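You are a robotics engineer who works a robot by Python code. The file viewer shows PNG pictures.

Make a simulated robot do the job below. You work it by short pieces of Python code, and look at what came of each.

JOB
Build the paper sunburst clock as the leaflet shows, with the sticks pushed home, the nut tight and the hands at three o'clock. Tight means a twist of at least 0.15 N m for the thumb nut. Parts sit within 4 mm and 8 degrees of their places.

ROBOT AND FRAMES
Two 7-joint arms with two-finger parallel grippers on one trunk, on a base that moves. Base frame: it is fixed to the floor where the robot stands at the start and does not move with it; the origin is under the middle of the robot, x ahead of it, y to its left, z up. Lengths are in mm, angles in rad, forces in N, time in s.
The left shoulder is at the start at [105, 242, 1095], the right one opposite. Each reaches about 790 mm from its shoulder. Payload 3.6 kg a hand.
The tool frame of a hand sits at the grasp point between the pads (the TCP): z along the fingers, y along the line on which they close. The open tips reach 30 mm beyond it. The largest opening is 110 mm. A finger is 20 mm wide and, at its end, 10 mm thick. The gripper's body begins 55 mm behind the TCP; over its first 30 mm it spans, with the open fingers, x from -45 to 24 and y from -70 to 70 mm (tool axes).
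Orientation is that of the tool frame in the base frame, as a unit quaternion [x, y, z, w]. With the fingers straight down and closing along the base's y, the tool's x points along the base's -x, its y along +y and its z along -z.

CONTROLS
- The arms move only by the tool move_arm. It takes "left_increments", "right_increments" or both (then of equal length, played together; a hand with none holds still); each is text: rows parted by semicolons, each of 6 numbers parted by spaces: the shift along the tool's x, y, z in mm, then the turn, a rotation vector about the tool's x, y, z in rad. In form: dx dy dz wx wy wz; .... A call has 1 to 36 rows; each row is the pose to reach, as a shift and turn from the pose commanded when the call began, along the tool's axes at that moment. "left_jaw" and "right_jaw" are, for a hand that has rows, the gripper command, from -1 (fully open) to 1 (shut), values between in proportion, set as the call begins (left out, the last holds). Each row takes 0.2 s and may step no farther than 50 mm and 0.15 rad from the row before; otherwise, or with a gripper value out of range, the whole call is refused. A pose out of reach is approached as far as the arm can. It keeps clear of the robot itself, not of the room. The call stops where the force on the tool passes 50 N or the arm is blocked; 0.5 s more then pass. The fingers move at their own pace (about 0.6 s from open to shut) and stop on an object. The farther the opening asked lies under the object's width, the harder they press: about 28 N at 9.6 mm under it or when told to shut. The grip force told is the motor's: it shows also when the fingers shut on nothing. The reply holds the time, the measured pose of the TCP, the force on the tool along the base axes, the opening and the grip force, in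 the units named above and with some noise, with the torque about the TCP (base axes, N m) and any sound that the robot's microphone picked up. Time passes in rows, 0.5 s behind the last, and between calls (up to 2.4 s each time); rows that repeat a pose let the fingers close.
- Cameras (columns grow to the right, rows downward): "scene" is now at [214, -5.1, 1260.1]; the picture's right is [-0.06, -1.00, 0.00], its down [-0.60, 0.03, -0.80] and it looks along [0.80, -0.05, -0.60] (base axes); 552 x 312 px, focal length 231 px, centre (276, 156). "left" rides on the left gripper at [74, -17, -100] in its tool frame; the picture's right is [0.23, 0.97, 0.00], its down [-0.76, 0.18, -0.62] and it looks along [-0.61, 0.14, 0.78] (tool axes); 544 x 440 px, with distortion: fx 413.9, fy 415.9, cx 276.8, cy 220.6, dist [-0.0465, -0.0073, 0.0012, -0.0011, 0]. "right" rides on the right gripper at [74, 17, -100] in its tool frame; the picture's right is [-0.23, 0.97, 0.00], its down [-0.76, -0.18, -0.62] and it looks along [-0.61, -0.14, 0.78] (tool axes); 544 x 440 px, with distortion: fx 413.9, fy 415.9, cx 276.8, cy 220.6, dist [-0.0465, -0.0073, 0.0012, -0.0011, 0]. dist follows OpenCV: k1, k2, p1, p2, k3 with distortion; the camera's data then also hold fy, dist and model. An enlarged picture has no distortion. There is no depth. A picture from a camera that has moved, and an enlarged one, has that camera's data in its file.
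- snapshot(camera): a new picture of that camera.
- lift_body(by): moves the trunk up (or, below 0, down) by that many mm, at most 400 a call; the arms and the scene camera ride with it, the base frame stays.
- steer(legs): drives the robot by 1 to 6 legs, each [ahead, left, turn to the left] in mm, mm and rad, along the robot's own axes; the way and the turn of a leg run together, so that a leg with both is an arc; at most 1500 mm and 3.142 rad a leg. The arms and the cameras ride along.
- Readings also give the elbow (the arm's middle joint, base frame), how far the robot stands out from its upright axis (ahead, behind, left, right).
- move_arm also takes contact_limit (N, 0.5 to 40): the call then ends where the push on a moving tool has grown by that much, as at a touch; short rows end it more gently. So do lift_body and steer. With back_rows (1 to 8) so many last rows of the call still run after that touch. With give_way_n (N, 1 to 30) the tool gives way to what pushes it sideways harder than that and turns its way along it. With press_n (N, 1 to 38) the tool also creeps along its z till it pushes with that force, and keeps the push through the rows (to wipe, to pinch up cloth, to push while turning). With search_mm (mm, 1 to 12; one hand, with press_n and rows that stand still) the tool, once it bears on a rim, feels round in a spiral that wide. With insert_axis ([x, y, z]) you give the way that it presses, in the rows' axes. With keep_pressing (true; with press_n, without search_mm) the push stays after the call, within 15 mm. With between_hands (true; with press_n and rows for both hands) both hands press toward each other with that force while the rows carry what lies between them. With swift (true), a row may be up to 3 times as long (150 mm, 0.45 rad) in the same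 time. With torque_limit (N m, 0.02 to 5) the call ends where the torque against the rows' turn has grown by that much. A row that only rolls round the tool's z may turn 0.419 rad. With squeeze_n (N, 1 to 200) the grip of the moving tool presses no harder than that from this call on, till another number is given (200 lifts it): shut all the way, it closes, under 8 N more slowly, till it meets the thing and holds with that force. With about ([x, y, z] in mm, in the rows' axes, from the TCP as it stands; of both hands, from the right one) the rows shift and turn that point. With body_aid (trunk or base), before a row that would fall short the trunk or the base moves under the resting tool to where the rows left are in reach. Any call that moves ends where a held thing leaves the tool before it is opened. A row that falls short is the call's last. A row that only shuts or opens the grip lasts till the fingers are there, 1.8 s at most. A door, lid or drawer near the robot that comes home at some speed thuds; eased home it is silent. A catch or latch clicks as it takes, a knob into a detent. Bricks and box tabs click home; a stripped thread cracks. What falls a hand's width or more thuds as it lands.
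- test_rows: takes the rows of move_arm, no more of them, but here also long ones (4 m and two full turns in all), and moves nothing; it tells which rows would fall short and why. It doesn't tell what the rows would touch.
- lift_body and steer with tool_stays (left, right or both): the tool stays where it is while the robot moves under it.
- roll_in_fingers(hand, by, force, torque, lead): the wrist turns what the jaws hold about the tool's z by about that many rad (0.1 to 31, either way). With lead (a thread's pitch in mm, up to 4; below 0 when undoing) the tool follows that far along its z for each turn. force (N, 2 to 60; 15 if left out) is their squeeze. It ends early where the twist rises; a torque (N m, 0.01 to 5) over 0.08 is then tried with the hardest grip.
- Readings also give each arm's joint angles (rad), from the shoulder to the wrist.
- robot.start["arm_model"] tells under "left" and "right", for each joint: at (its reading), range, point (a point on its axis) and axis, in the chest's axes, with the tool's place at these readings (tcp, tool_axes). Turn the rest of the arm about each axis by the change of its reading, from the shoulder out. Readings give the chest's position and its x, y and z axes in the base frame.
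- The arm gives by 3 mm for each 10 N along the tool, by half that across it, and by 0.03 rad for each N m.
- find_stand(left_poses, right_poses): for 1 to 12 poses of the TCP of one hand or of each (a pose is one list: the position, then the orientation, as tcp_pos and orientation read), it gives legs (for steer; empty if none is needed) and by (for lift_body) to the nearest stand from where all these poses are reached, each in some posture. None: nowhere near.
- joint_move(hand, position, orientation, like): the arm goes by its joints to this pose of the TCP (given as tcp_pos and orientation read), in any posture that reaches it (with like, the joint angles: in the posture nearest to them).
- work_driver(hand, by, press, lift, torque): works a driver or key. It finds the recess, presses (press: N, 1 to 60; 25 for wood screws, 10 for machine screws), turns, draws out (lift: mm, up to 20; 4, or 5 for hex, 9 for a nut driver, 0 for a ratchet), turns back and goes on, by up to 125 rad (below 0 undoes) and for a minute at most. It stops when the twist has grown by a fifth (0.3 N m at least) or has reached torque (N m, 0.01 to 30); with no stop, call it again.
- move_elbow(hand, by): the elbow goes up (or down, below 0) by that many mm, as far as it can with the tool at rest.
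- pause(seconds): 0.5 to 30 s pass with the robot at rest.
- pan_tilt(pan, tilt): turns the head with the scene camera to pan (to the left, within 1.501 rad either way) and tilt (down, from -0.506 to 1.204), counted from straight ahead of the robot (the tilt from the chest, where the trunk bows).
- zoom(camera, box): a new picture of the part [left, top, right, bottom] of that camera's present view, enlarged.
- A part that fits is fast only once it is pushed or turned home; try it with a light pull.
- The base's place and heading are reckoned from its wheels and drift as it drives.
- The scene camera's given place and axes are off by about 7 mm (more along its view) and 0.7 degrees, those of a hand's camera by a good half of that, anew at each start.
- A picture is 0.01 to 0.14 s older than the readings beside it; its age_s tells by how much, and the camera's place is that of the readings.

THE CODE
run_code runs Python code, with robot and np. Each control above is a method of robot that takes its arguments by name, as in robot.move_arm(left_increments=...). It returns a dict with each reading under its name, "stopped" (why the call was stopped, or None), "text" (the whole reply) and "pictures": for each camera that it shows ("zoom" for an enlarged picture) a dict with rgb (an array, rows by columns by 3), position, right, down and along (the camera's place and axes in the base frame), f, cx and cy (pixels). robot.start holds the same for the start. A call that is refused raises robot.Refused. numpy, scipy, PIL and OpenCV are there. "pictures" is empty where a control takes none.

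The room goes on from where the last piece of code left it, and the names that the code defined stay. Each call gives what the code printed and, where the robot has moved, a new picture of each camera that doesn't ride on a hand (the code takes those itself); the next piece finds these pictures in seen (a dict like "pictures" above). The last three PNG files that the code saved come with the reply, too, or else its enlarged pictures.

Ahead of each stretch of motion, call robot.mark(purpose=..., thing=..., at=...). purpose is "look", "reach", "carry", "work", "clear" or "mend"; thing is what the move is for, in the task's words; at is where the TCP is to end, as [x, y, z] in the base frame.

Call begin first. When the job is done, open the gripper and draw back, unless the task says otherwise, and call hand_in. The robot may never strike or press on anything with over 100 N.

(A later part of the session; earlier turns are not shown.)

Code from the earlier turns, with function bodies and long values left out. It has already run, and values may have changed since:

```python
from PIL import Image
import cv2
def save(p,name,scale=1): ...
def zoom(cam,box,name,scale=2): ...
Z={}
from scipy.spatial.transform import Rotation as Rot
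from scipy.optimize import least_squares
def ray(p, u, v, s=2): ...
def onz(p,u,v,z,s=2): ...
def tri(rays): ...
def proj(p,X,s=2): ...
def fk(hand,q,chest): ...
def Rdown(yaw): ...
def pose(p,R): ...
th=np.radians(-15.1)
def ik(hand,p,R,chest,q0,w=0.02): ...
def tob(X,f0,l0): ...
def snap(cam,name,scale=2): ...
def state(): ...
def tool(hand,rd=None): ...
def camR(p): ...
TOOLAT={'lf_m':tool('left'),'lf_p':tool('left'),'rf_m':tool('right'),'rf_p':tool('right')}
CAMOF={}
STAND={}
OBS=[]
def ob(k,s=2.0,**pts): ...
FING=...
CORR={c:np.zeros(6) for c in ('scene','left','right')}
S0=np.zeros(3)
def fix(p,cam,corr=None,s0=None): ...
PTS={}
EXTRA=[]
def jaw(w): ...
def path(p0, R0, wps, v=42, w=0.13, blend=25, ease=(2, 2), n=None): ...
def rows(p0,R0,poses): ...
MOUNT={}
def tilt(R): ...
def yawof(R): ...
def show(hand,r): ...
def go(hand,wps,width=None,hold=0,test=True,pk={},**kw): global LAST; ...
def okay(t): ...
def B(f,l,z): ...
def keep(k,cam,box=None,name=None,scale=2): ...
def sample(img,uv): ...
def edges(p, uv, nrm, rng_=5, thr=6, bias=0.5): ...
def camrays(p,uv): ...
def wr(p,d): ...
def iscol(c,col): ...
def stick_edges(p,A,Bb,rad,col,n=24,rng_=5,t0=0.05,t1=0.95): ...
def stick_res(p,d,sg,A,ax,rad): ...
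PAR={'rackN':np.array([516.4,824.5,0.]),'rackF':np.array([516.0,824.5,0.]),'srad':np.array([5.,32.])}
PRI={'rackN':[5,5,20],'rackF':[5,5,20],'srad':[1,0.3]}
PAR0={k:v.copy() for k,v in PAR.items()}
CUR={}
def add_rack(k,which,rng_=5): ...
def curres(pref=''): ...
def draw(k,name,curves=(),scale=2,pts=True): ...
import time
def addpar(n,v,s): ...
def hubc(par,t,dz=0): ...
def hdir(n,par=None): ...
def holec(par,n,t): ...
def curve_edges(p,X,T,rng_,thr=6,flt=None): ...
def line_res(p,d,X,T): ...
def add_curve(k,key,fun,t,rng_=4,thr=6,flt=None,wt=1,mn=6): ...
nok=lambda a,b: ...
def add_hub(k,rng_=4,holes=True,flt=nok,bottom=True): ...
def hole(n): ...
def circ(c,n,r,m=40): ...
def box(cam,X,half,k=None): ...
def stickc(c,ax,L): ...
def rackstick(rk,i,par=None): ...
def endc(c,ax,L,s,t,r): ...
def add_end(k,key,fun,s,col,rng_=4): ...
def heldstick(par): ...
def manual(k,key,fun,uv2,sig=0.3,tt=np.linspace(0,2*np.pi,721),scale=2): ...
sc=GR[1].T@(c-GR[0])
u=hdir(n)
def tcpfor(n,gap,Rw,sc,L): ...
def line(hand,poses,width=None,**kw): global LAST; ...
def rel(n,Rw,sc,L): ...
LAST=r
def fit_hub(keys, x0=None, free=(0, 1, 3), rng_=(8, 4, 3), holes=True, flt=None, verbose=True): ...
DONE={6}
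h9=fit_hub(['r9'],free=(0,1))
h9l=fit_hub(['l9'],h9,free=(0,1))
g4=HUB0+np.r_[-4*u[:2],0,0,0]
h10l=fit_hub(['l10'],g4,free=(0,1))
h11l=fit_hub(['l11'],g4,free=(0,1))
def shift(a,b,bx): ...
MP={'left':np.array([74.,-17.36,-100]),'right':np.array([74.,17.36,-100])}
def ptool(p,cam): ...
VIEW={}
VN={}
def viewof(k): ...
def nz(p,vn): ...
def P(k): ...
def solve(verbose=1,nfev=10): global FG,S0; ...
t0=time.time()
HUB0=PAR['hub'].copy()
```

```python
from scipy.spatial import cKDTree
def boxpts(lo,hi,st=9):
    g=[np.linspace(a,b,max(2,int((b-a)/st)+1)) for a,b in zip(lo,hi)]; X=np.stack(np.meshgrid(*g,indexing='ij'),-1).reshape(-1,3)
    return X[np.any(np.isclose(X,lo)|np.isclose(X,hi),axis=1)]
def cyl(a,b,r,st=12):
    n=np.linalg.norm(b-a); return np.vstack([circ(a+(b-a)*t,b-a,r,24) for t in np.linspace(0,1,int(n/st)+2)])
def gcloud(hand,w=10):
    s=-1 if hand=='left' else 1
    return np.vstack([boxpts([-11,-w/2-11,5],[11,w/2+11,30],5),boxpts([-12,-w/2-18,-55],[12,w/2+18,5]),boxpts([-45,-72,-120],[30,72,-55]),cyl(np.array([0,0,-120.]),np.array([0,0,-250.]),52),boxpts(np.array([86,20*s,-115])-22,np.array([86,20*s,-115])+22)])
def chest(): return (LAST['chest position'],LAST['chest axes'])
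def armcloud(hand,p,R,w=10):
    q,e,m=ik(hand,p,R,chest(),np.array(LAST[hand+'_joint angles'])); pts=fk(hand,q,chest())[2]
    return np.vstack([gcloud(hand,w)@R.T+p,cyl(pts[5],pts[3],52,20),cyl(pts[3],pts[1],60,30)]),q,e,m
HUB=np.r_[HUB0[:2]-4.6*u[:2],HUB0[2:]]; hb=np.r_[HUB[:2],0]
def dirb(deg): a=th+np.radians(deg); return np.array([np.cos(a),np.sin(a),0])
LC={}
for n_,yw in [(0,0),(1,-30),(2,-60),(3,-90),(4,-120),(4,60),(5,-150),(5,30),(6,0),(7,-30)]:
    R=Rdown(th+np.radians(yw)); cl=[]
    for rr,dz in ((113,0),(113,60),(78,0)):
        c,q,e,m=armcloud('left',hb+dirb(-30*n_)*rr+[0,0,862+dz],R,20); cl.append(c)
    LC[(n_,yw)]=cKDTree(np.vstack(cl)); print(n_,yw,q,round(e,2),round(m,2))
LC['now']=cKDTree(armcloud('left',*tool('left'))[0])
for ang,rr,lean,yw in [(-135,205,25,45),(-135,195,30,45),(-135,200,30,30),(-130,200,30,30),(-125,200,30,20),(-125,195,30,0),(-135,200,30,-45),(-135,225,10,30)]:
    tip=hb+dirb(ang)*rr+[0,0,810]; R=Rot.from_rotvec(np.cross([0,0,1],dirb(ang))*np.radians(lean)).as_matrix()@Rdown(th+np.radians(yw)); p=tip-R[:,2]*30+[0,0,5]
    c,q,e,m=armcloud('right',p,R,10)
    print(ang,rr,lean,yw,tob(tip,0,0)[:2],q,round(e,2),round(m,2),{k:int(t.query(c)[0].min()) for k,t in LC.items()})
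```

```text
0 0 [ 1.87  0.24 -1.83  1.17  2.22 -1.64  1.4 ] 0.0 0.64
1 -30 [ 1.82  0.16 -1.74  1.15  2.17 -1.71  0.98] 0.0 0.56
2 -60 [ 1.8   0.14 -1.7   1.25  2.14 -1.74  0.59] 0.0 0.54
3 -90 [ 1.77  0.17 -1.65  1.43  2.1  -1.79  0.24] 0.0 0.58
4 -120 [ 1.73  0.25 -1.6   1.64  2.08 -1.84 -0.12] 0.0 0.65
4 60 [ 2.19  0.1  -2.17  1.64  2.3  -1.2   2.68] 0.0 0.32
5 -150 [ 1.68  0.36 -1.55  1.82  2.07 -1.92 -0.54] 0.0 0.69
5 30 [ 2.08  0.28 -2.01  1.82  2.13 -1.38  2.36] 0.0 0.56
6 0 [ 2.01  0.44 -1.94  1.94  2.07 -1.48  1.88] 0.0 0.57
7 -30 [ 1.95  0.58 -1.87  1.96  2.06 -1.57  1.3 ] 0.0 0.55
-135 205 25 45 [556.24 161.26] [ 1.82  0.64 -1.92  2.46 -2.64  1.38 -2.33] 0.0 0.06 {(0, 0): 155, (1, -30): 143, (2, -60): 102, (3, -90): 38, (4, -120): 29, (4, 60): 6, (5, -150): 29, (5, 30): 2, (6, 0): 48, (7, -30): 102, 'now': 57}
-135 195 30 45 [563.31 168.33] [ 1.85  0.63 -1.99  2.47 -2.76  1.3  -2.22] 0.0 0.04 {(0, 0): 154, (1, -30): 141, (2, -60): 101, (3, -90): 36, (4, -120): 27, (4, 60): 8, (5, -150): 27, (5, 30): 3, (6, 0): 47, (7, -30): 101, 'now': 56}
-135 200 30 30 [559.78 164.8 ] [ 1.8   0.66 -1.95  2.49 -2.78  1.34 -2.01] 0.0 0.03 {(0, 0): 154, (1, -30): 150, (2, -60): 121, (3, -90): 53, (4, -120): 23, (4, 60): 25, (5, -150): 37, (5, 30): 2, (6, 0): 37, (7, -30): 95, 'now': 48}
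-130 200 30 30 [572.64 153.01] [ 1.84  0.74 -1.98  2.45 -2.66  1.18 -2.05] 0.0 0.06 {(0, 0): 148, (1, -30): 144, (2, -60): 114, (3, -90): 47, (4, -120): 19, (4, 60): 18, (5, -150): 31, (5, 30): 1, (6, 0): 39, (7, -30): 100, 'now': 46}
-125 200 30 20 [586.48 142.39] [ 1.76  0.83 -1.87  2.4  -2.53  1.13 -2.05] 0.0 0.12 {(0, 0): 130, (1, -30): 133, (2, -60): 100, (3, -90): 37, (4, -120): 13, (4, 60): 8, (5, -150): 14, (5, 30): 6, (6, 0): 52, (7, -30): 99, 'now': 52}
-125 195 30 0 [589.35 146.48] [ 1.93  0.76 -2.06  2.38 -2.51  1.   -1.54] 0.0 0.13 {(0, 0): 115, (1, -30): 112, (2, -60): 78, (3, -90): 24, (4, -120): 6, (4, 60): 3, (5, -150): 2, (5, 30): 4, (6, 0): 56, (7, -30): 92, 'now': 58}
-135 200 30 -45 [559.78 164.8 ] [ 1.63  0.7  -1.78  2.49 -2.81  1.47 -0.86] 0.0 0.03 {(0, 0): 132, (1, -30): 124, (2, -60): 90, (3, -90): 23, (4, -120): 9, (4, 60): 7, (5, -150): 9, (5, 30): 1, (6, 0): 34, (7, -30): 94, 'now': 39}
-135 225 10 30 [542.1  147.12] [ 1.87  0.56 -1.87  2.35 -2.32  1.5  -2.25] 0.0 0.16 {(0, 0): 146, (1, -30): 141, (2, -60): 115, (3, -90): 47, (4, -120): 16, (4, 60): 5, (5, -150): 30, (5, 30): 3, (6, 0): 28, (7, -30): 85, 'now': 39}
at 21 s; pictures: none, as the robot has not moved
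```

```python
class Est:
    # filtered estimate of the commanded pose of one hand
    def __init__(s,hand): s.h=hand; s.p,s.R=tool(hand); s.P=np.eye(3)*0.5; s.Q=4.
    def step(s,p,R,loose=None):
        d=np.linalg.norm(p-s.p); a=np.linalg.norm(Rot.from_matrix(R@s.R.T).as_rotvec()); s.p,s.R=np.array(p,float),R
        s.P=s.P+np.eye(3)*(0.01+0.0006*d+0.1*a); s.Q+=0.05+0.004*d+1*a
        if loose is not None: s.P=s.P+np.outer(loose,loose)*400
    def meas(s,p,R,F=None,T=None):
        var=0.45; q=4.
        if F is not None and np.linalg.norm(F)>2.5:
            f=R.T@np.array(F); p=p-R@(f*[.15,.15,.3]); var+=(0.04*np.linalg.norm(F))**2; q+=0.3*np.linalg.norm(F)**2
        K=s.P@np.linalg.inv(s.P+np.eye(3)*var); s.p=s.p+K@(p-s.p); s.P=(np.eye(3)-K)@s.P
        k=s.Q/(s.Q+q); s.R=Rot.from_rotvec(k*Rot.from_matrix(R@s.R.T).as_rotvec()).as_matrix()@s.R; s.Q*=1-k
E={h:Est(h) for h in ('left','right')}
E['right'].p=np.array([592.4,-3.1,1152.7])
E['left'].meas(*TOOLAT['l11'])
def upd(hand,r):
    E[hand].meas(*tool(hand,r),r[hand+'_force'])
    p=(r['pictures'].get(hand) or robot.snapshot(camera=hand)['pictures'][hand]); E[hand].meas(*ptool(p,hand),r[hand+'_force'])
def show(hand,r):
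    p,R=tool(hand,r); e=E[hand]
    print(hand,'t',r['time_s'],'p',p,'est',e.p,'yaw %.2f'%np.degrees(yawof(e.R)),'tilt',np.degrees(tilt(e.R))[:2],'F',r[hand+'_force'],r.get(hand+'_mean force',''),'T',r[hand+'_wrist_torque'],'w',r[hand+'_grip_width'],'g',r[hand+'_grasp_force'])
    extra=[l for l in r['text'].split('\n') if not l.startswith(('time_s','left_','right_','trunk','robot x','stands','chest','head pan','left joints allow','right joints allow'))]
    if extra: print('   ',extra)
def line(hand,poses,width=None,test=False,loose=None,**kw):
    global LAST
    e=E[hand]; p0,R0=e.p,e.R; a={hand+'_increments':rows(p0,R0,poses)}
    if test:
        t=robot.test_rows(**a)
        if not okay(t): print('TEST:',t['text']); raise RuntimeError('rows fall short')
    if width is not None: a[hand+'_jaw']=jaw(width)
    r=robot.move_arm(**a,**kw); LAST=r
    if r['stopped'] and loose is None:
        if 'row\'s line' in r['stopped'] and len(poses)>1: loose=poses[-1][0]-poses[-2][0]; loose=loose/(np.linalg.norm(loose)+1e-9)
        else: e.P=e.P+np.eye(3)*400; e.Q+=1e4
    e.step(*poses[-1],loose); upd(hand,r); show(hand,r); return r
def go(hand,wps,width=None,first=0,hold=0,test=True,pk={},**kw):
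    e=E[hand]; ps=[(e.p,e.R)]*first+path(e.p,e.R,wps,**pk); ps+=[ps[-1]]*hold
    return line(hand,ps,width,test,**kw)
def press(hand,d,N,n=5,**kw):
    e=E[hand]; d=np.array(d,float)/np.linalg.norm(d)
    return line(hand,[(e.p,e.R)]*n,loose=d,press_n=N,insert_axis=[float(x) for x in e.R.T@d],**kw)
ang,rr,lean,yw=-135,208,22,42
tipR=hb+dirb(ang)*rr+[0,0,810.2]; RR=Rot.from_rotvec(np.cross([0,0,1],dirb(ang))*np.radians(lean)).as_matrix()@Rdown(th+np.radians(yw)); pR=tipR-RR[:,2]*30+[0,0,3.8]
robot.mark(purpose='reach',thing='board (hold it down)',at=pR.tolist())
e=E['right']; ps=path(e.p,e.R,[(pR+[0,0,70]+dirb(ang)*10,RR),(pR+[0,0,6],RR)],blend=40)
print(len(ps),robot.test_rows(right_increments=rows(e.p,e.R,ps))['text'])
print([int(LC['now'].query(armcloud('right',*q,60)[0])[0].min()) for q in ps])
```

```text
10 every row is in reach
[62, 58, 41, 38, 47, 53, 51, 51, 54, 53]
at 21 s; pictures: scene
```

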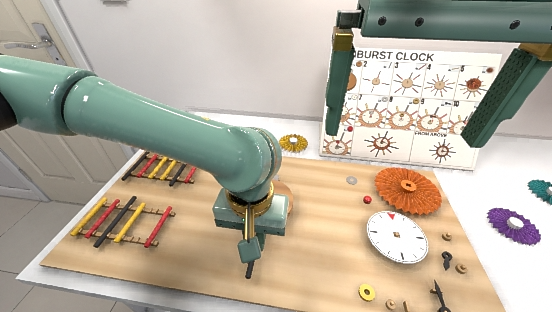

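```python
line('right',ps,width=10)
robot.mark(purpose='work',thing='board (hold it down)',at=pR.tolist())
r=press('right',[0,0,-1],32,n=6,keep_pressing=True)
upd('left',r); show('left',r)
keep('r12','right',None,'z1.png');
```

```text
right t 23.5 p [565.    5.9 848.2] est [565.46   4.29 848.61] yaw 26.62 tilt [ 10.97 -18.9 ] F [-0.4, 0.3, 0.8]  T [-0.01, -0.01, -0.02] w 9.2 g 0.1
right t 24.9 p [565.6   5.  842.7] est [565.65   4.54 833.31] yaw 26.62 tilt [ 10.97 -18.91] F [0.9, -3.6, 33.5] [-0.04, -1.82, 20.97] T [-0.25, -0.19, -0.04] w 9.7 g 1.1
left t 24.9 p [657.9 139.6 861.6] est [658.67 139.6  861.51] yaw -15.72 tilt [-0.01  0.17] F [0.2, 0.3, 0.2] [0.35, 0.48, -0.11] T [0.02, 0.03, 0.01] w 8.6 g 28.0
at 25 s; pictures: scene, z1.png
```

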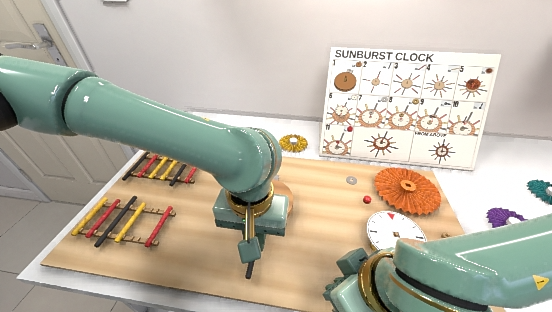

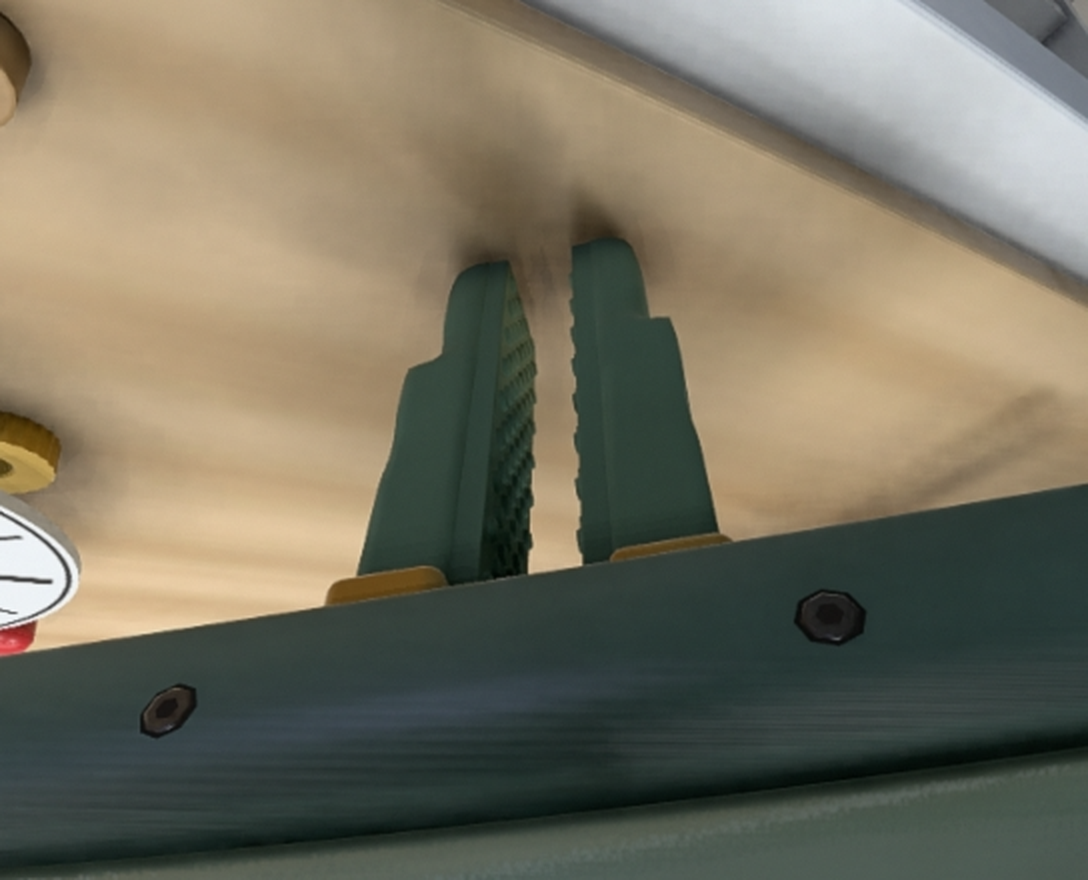

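```python
def depth(k,n,sc,L,h0,side=None):
    h=fit_hub([k],h0,free=(0,1),verbose=False); p,R=TOOLAT[k]; par=dict(PAR,hub=h); u=hdir(n,par); c=p+R@np.array([sc[0],0,sc[2]]); tip=c-R[:,0]*np.sign(R[:,0]@u)*L/2
    d=60-(tip[:2]-h[:2])@u[:2]; print('   ',k,'depth %.2f side %.2f z %.2f'%(d,u[0]*(tip[1]-h[1])-u[1]*(tip[0]-h[0]),tip[2]-h[2]+9),'hub',h[:2]); return d
keep('s12_parts','scene',[270,110,460,262])
robot.mark(purpose='work',thing='black stick',at=(E['left'].p-u*8).tolist())
r=press('left',-u,16,n=8); print(r['right_force'])
keep('l13','left',[100,0,440,275],'z2.png'); depth('l13',6,sc,125,HUB)
keep('s13_parts','scene',[270,110,460,262])
def diff(a,b,name,g=2):
    a=Z[a]['rgb'].astype(float); b=Z[b]['rgb'].astype(float); Image.fromarray(np.clip(128+(b-a)*g,0,255).astype(np.uint8)).resize((a.shape[1]*2,a.shape[0]*2)).save(name)
diff('s12_parts','s13_parts','z1.png')
```

```text
left t 26.7 p [665.4 137.3 863.7] est [667.39 137.08 861.68] yaw -15.72 tilt [-0.01  0.19] F [-15.4, 4.8, 2.9] [-10.35, 3.29, 1.76] T [0.08, 0.29, 0.05] w 8.6 g 27.5
[2.6, -3.6, 30.8]
    l13 depth 27.02 side 0.10 z 0.90 hub [757.73 111.37]
at 27 s; pictures: scene, z2.png, z1.png
```

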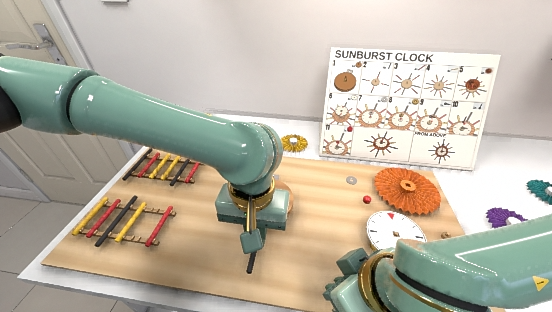

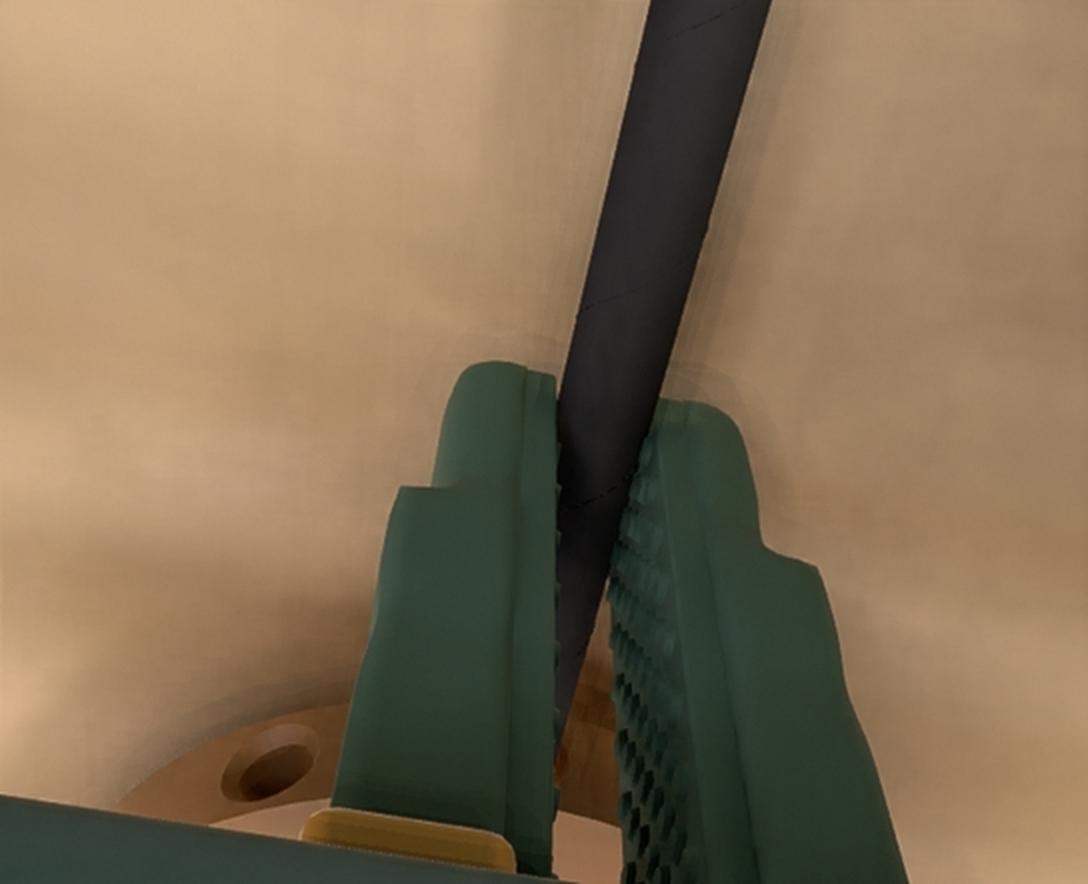

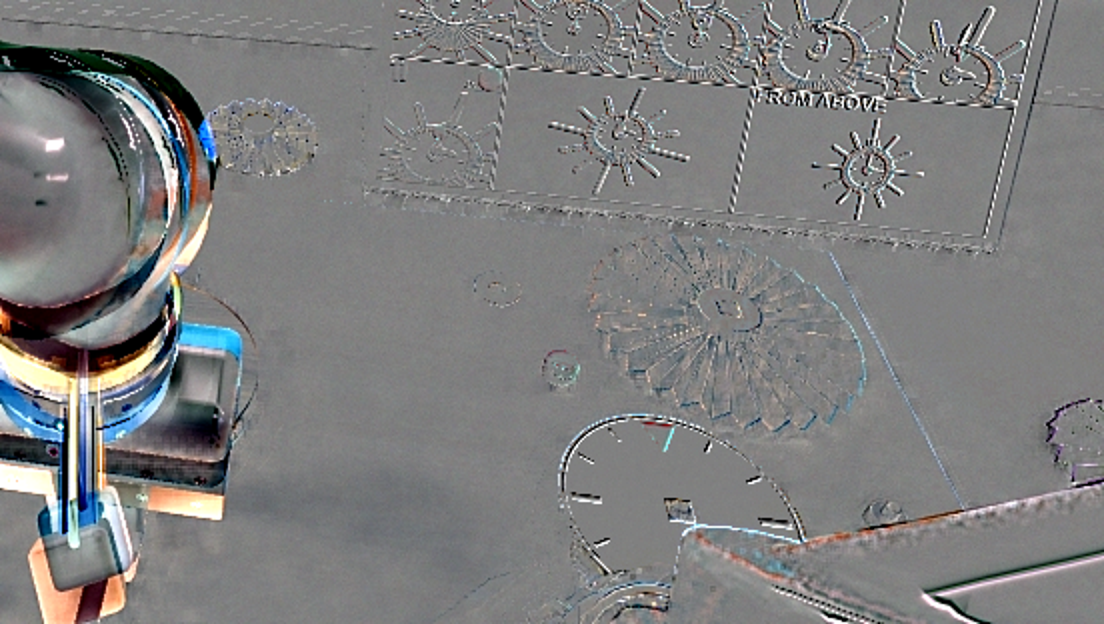

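```python
r=press('left',u,3.5,n=5); print(r['right_force'])
keep('l14','left',[100,0,440,275]); depth('l14',6,sc,125,HUB)
zoom('scene',[395,125,485,176],'z1.png'); zoom('scene',[320,45,505,170],'z2.png');
```

```text
left t 28.1 p [659.9 137.8 862.2] est [660.04 139.19 861.84] yaw -15.73 tilt [-0.03  0.19] F [0.5, -0.3, -0.2] [-1.99, 0.57, -0.53] T [0.03, 0.01, 0.0] w 8.6 g 28.4
[-0.3, -1.3, 32.5]
    l14 depth 21.58 side 2.69 z 0.29 hub [758.56 113.07]
at 28 s; pictures: scene, z1.png, z2.png
```

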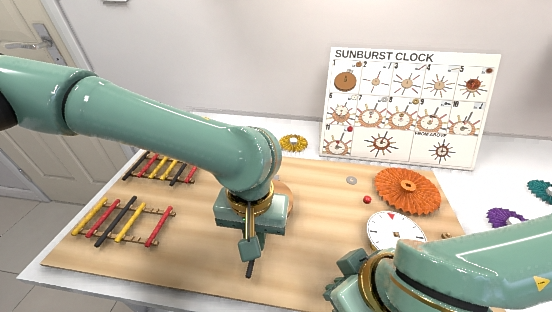

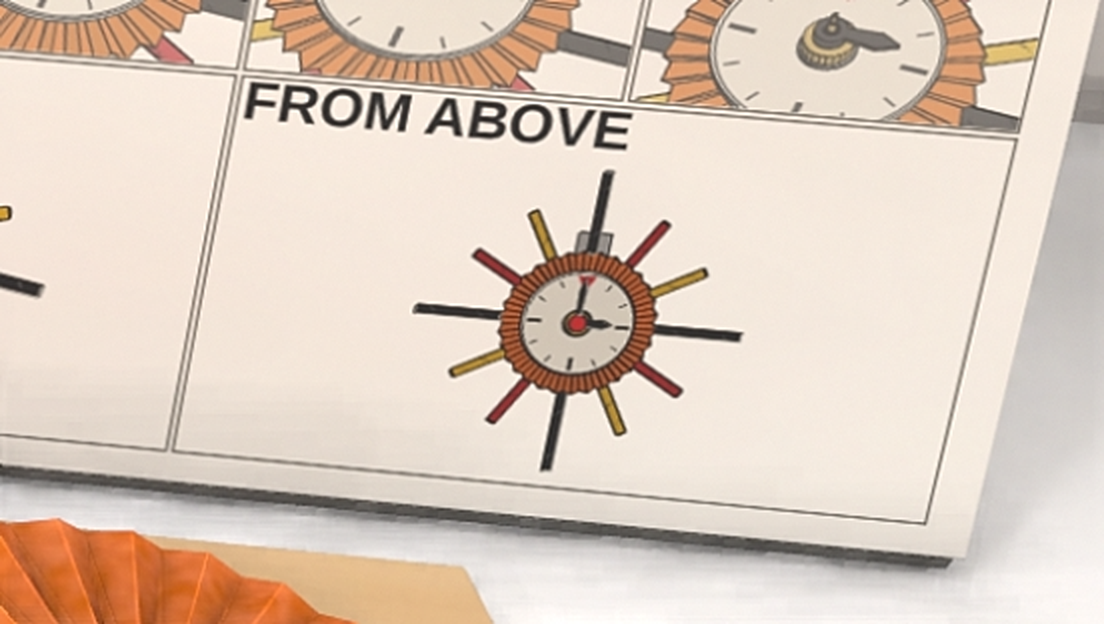

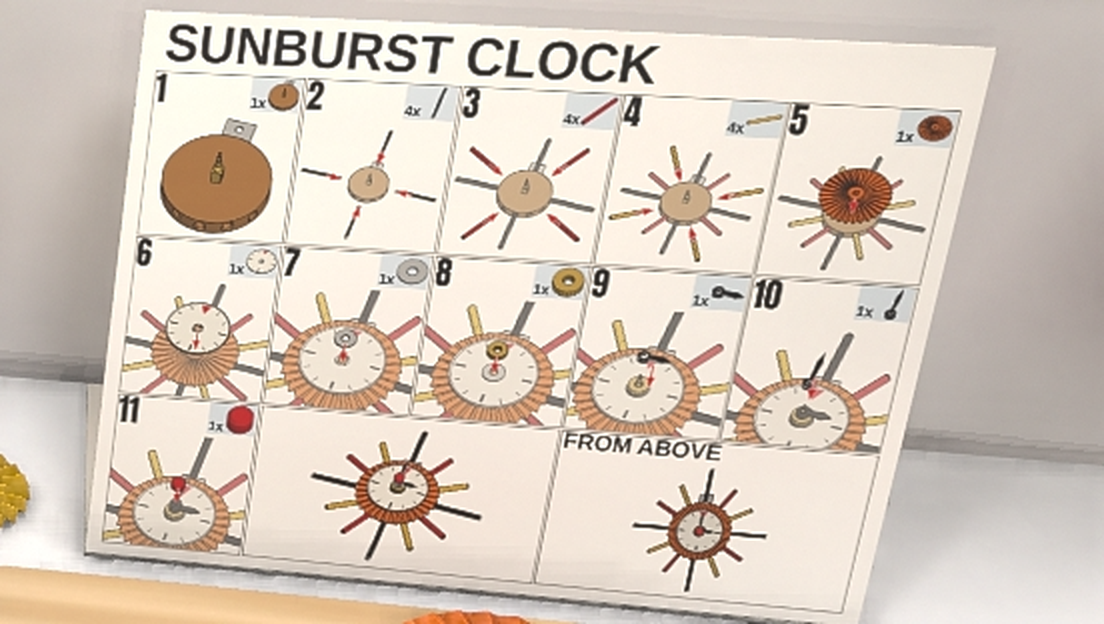

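```python
# real radii of dial and rosette from the first pictures
def fit_circle(keys,c0,r0,rng_=(8,4,3),flt=None,free=(0,1,2,3),tt=None,thr=6,verbose=True,ret=False):
    x=np.r_[c0,r0].astype(float); free=list(free); b=x.copy()
    def f(x,t): return x[:3]+x[3]*np.c_[np.cos(t),np.sin(t),0*t],np.c_[-np.sin(t),np.cos(t),0*t]
    for rg in rng_:
        it=[]
        for k in keys:
            p=P(k); t=np.linspace(0,2*np.pi,120,endpoint=False) if tt is None else tt(p,x); e,ok=curve_edges(p,*f(x,t),rg,thr,flt)
            if ok.sum()>4: it.append((p,t[ok],camrays(p,e[ok])))
        def res(y):
            x[free]=y; return np.concatenate([line_res(p,d,*f(x,t)) for p,t,d in it]+[(y-b[free])*0.03])
        s=least_squares(res,x[free].copy(),loss='cauchy',f_scale=0.08*rg); x[free]=s.x
    if verbose: print('circle',x,'n',len(s.fun),'med %.2f'%np.median(np.abs(s.fun)))
    return x
white=lambda a,b:(np.min(a,-1)>150)^(np.min(b,-1)>150)
for k in (['r1_a'],['r_dial'],['s1_parts']):
    print(k,[np.linalg.norm(onz(P(k[0]),*q,836.4)[:2]-PTS['dialc'][:2]).round(1) for q in {'r1_a':[(418,560),(995,620),(745,867)],'r_dial':[(387,262),(936,272),(660,490)],'s1_parts':[(344,280),(597,370)]}[k[0]]])
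for k,qs in (('r1_b',[(337,198),(260,199),(417,211),(696,492),(693,549),(393,752),(457,748),(186,213),(613,324)]),('r_dial',[(340,471),(412,474),(67,654),(699,718),(696,672)])):
    for z in (818,822): print(k,z,[np.linalg.norm(onz(P(k),*q,z)[:2]-PTS['ros'][:2]).round(1) for q in qs])
p=keep('sl','scene',[397,128,487,179])
im=cv2.resize(p['rgb'].astype(np.uint8)[55:230,170:380],None,fx=5,fy=5,interpolation=cv2.INTER_CUBIC); Image.fromarray(im).save('z1.png')
```

```text
['r1_a'] [np.float64(55.2), np.float64(55.1), np.float64(55.2)]
['r_dial'] [np.float64(54.9), np.float64(55.2), np.float64(55.5)]
['s1_parts'] [np.float64(55.4), np.float64(55.7)]
r1_b 818 [np.float64(74.7), np.float64(74.8), np.float64(74.8), np.float64(75.4), np.float64(75.7), np.float64(78.9), np.float64(78.8), np.float64(75.1), np.float64(74.6)]
r1_b 822 [np.float64(77.2), np.float64(77.0), np.float64(77.4), np.float64(75.8), np.float64(75.4), np.float64(75.1), np.float64(75.3), np.float64(77.0), np.float64(76.6)]
r_dial 818 [np.float64(74.2), np.float64(74.0), np.float64(75.9), np.float64(75.4), np.float64(75.2)]
r_dial 822 [np.float64(77.7), np.float64(77.6), np.float64(75.6), np.float64(75.2), np.float64(75.9)]
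at 28 s; pictures: z1.png
```

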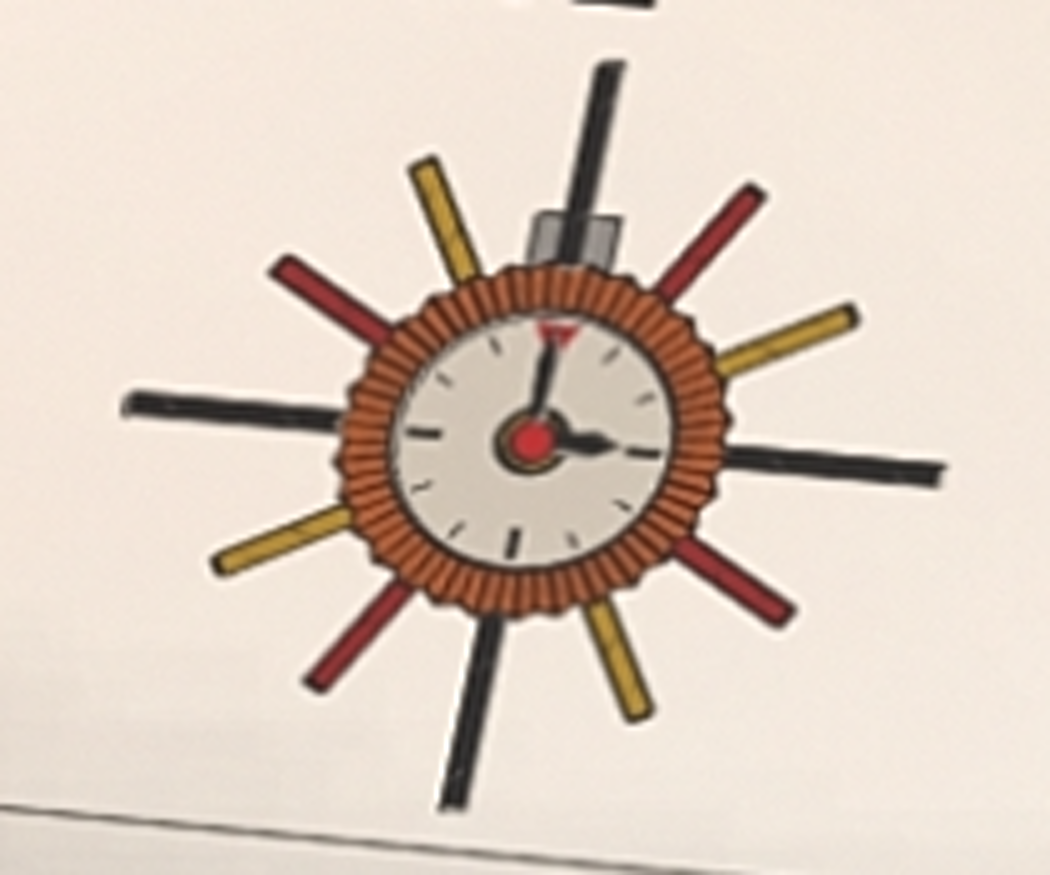

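```python
robot.mark(purpose='work',thing='black stick',at=(E['left'].p-u*6).tolist())
r=press('left',-u,25,n=9); print(r['right_force'])
keep('l15','left',[100,0,440,275],'z2.png'); depth('l15',6,sc,125,HUB)
keep('s15_parts','scene',[270,110,460,262]); diff('s12_parts','s15_parts','z1.png')
```

```text
left t 30.3 p [669.7 137.8 862.6] est [671.96 135.96 861.82] yaw -15.73 tilt [-0.02  0.21] F [-19.8, 5.2, 1.7] [-16.47, 5.39, 1.89] T [0.13, 0.47, -0.02] w 8.9 g 28.5
[4.0, -2.7, 29.6]
    l15 depth 29.93 side -2.12 z -0.84 hub [758.36 110.46]
at 30 s; pictures: scene, z2.png, z1.png
```

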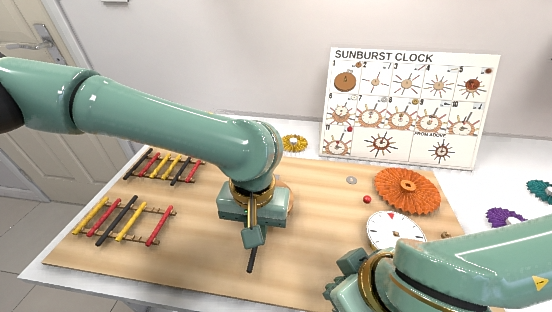

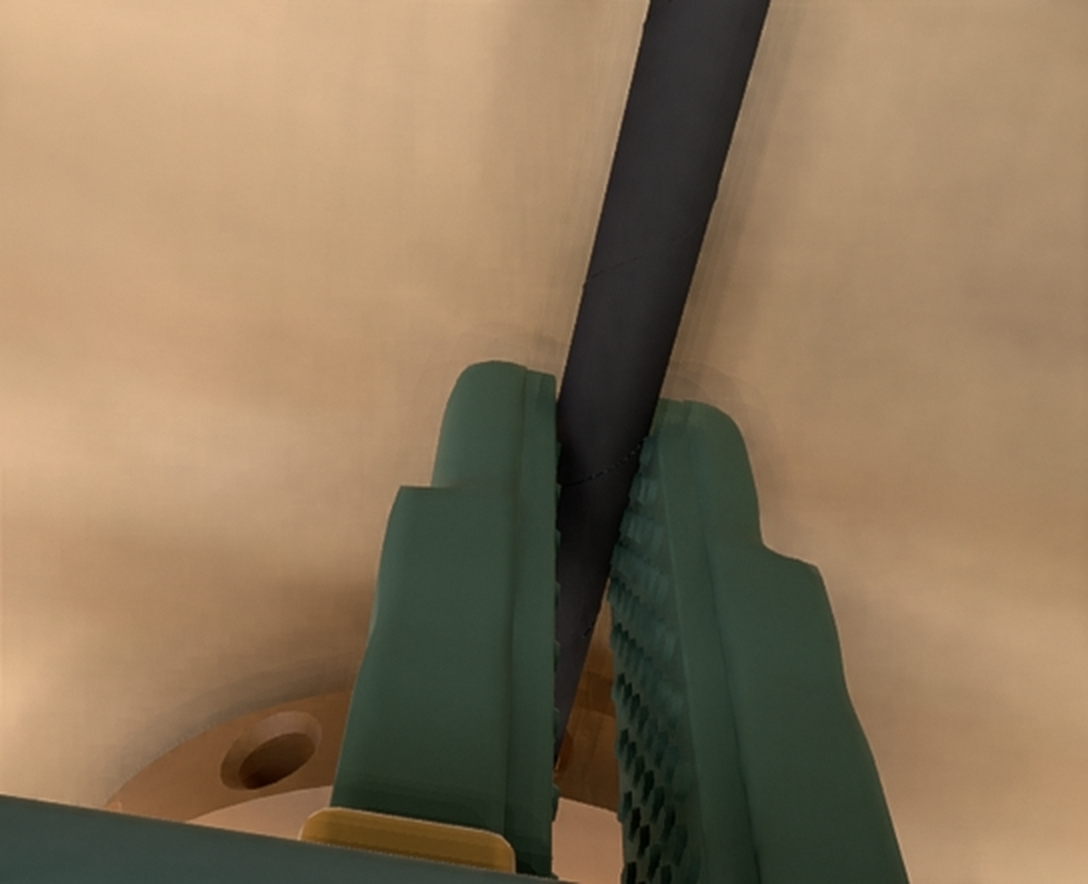

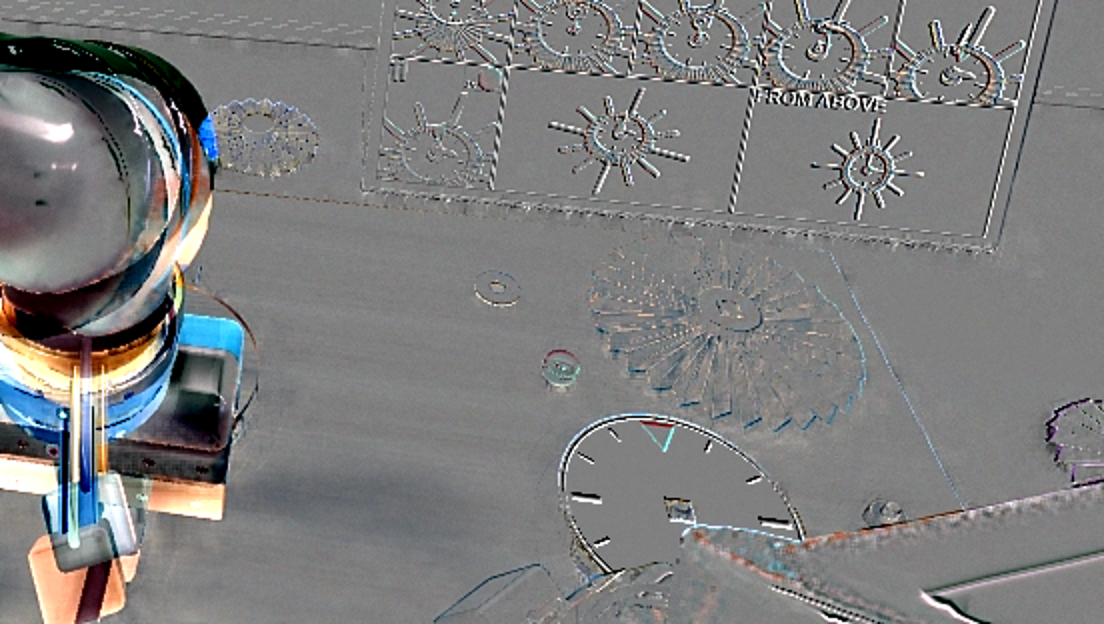

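```python
r=press('left',u,1.5,n=8); print(r['right_force'])
keep('l16','left',[100,0,440,275],'z2.png'); sc2=sc+[2.9,0,0]; depth('l16',6,sc2,125,HUB)
```

```text
left t 32.0 p [664.5 137.6 862.4] est [664.95 138.03 861.92] yaw -15.74 tilt [-0.04  0.23] F [1.3, -0.4, -0.7] [-1.46, 0.24, -1.12] T [0.0, 0.06, -0.01] w 9.0 g 28.1
[1.1, -2.9, 31.9]
    l16 depth 24.05 side 0.31 z 0.26 hub [757.23 111.92]
at 32 s; pictures: scene, z2.png
```

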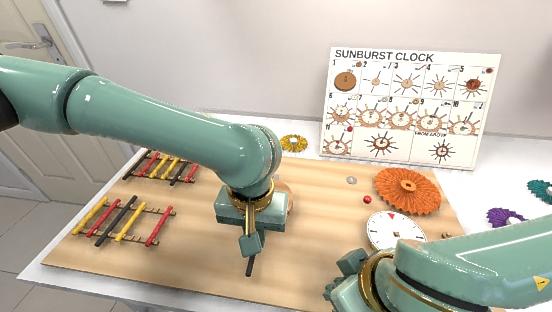

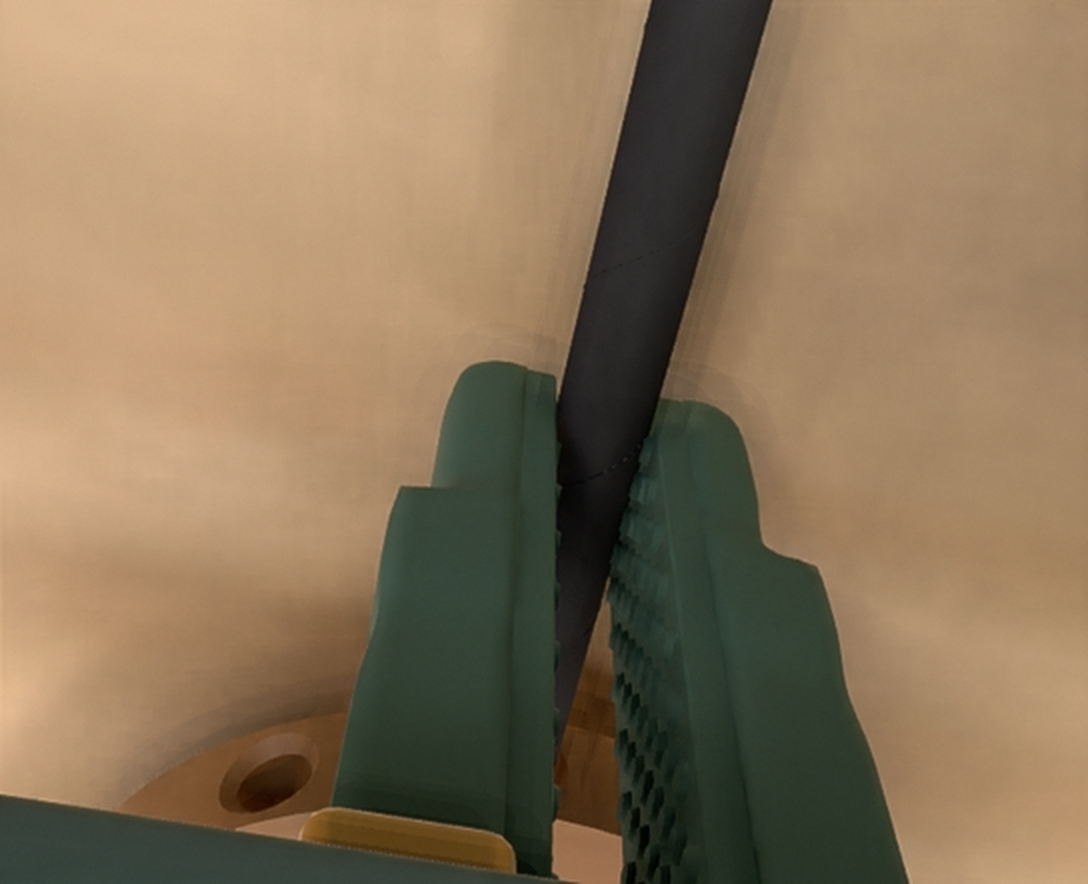

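```python
PAR_H=np.r_[757.2,112.0,HUB0[2:]]
def hd(n): return hdir(n,dict(PAR,hub=HUB))
def hole(n): return np.r_[HUB[:2],HUB[2]-9]+60*hd(n)
def tcpfor(n,gap,Rw,sc,L): return hole(n)+hd(n)*(L/2+gap)-Rw@np.array([sc[0],0,sc[2]])
HUB=PAR_H.copy()
e=E['left']; p0,R0=e.p.copy(),e.R.copy(); ax=R0[:,0].copy(); ax[2]=0
robot.mark(purpose='mend',thing='black stick',at=(p0+ax*40).tolist())
line('left',[(p0+ax*d,R0) for d in (5,15,28,37,40)])
keep('l17','left',[100,0,440,275],'z1.png'); depth('l17',6,sc2,125,HUB)
robot.mark(purpose='work',thing='black stick',at=(p0-ax*3).tolist())
line('left',[(p0+ax*d,R0) for d in (34,28,24,20,15,10,5,2)],contact_limit=8)
keep('l18','left',[100,0,440,275]); depth('l18',6,sc2,125,HUB)
r=press('left',-ax,16,n=7); print(r['right_force'])
keep('l19','left',[100,0,440,275],'z2.png'); depth('l19',6,sc2,125,HUB)
```

```text
left t 34.0 p [627.2 149.6 863. ] est [626.72 149.1  862.2 ] yaw -15.75 tilt [-0.03  0.21] F [-0.1, 0.0, -0.2]  T [-0.01, 0.01, 0.04] w 9.0 g 28.1
    l17 depth -14.96 side -1.32 z 1.08 hub [757.2 112. ]
left t 36.0 p [663.1 138.3 861.9] est [662.77 138.65 861.86] yaw -15.74 tilt [-0.05  0.26] F [-0.8, 0.8, -0.1]  T [0.01, 0.04, 0.02] w 9.0 g 27.8
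    l18 depth 21.20 side -0.00 z -0.12 hub [758.57 111.66]
left t 37.6 p [669.6 135.7 862.2] est [671.64 136.08 861.77] yaw -15.74 tilt [-0.05  0.27] F [-16.4, 5.9, 2.0] [-7.3, 3.43, 0.31] T [0.12, 0.27, 0.06] w 9.0 g 28.0
[3.3, -3.6, 30.9]
    l19 depth 28.17 side 0.81 z -0.44 hub [758.34 111.78]
at 38 s; pictures: scene, z1.png, z2.png
```

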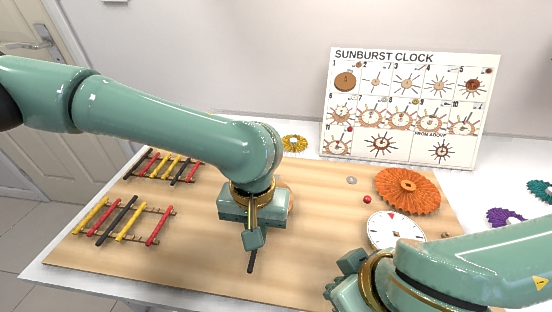

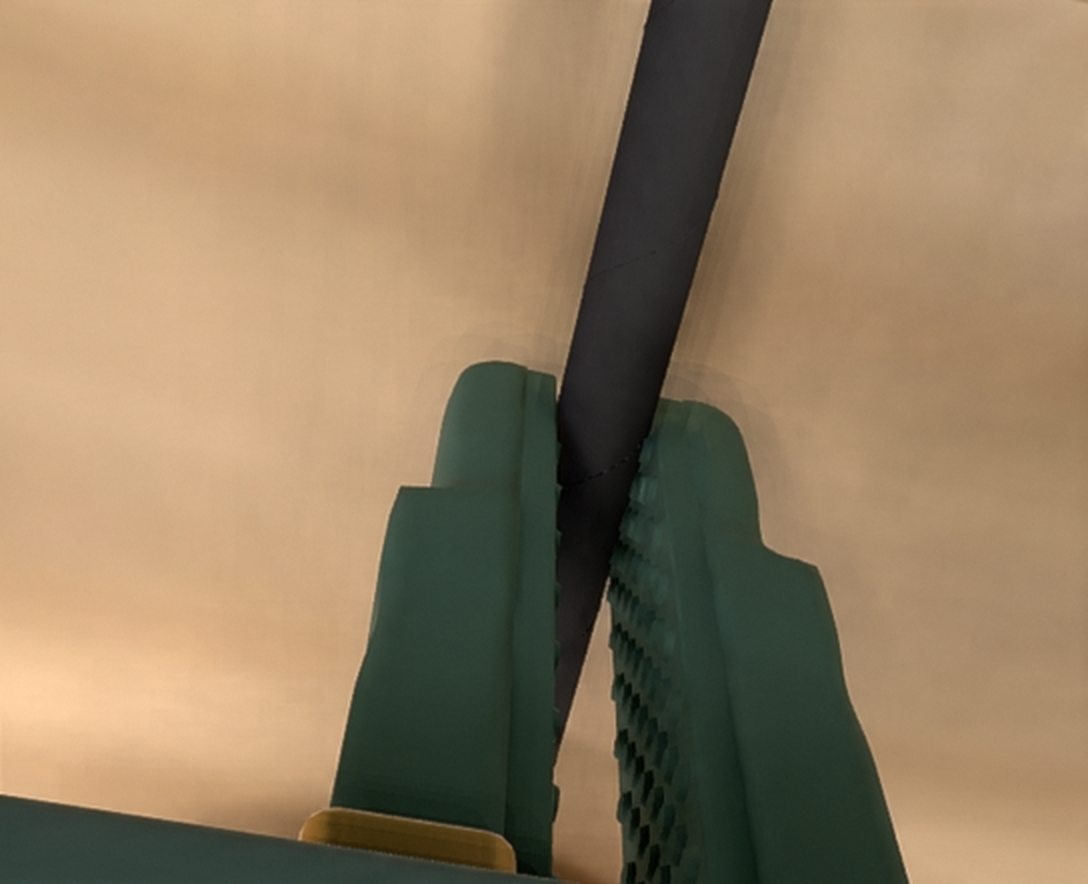

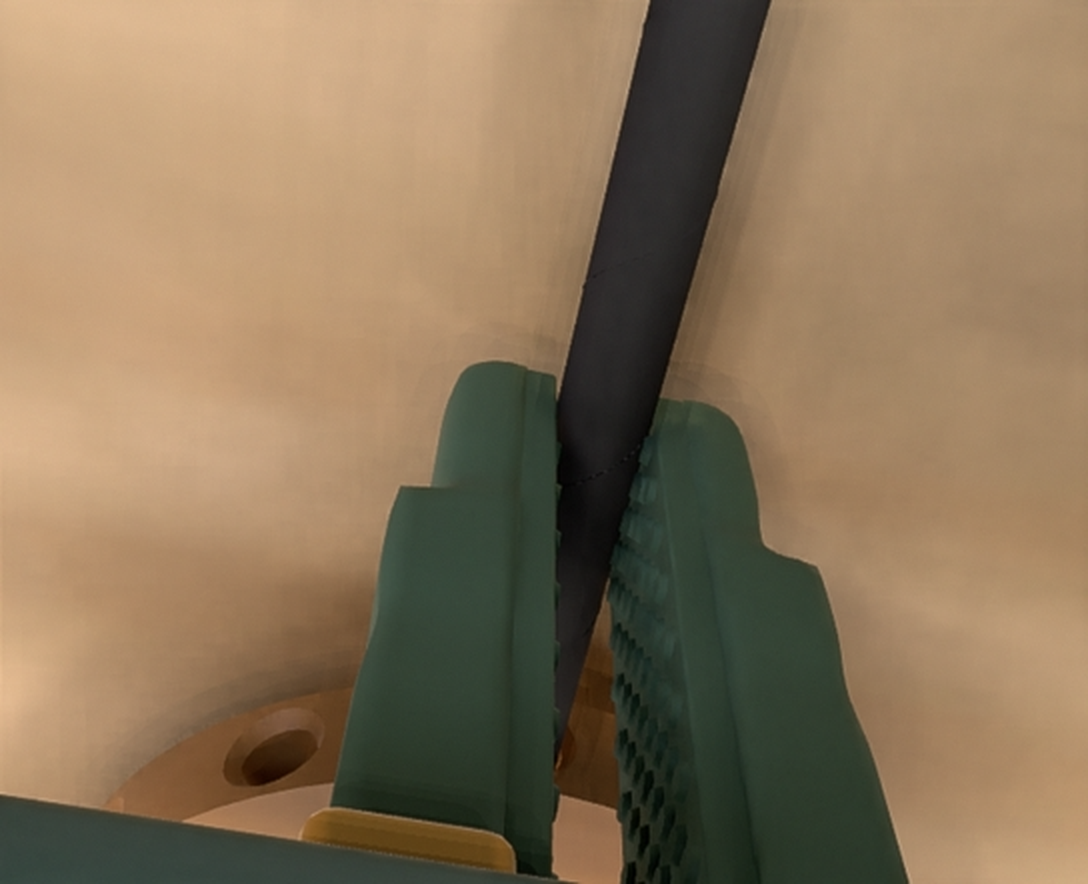

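```python
r=press('left',ax,2.0,n=8); print(r['right_force'])
keep('l20','left',[100,0,440,275],'z2.png'); depth('l20',6,sc2,125,HUB)
```

```text
left t 39.5 p [663.5 136.  861. ] est [664.01 137.93 861.57] yaw -15.75 tilt [-0.05  0.26] F [0.3, -0.6, -0.8] [-0.63, 0.84, -0.82] T [0.03, 0.0, 0.02] w 9.0 g 28.1
[0.8, -3.7, 32.2]
    l20 depth 22.17 side 1.96 z -0.92 hub [758.58 111.44]
at 39 s; pictures: scene, z2.png
```

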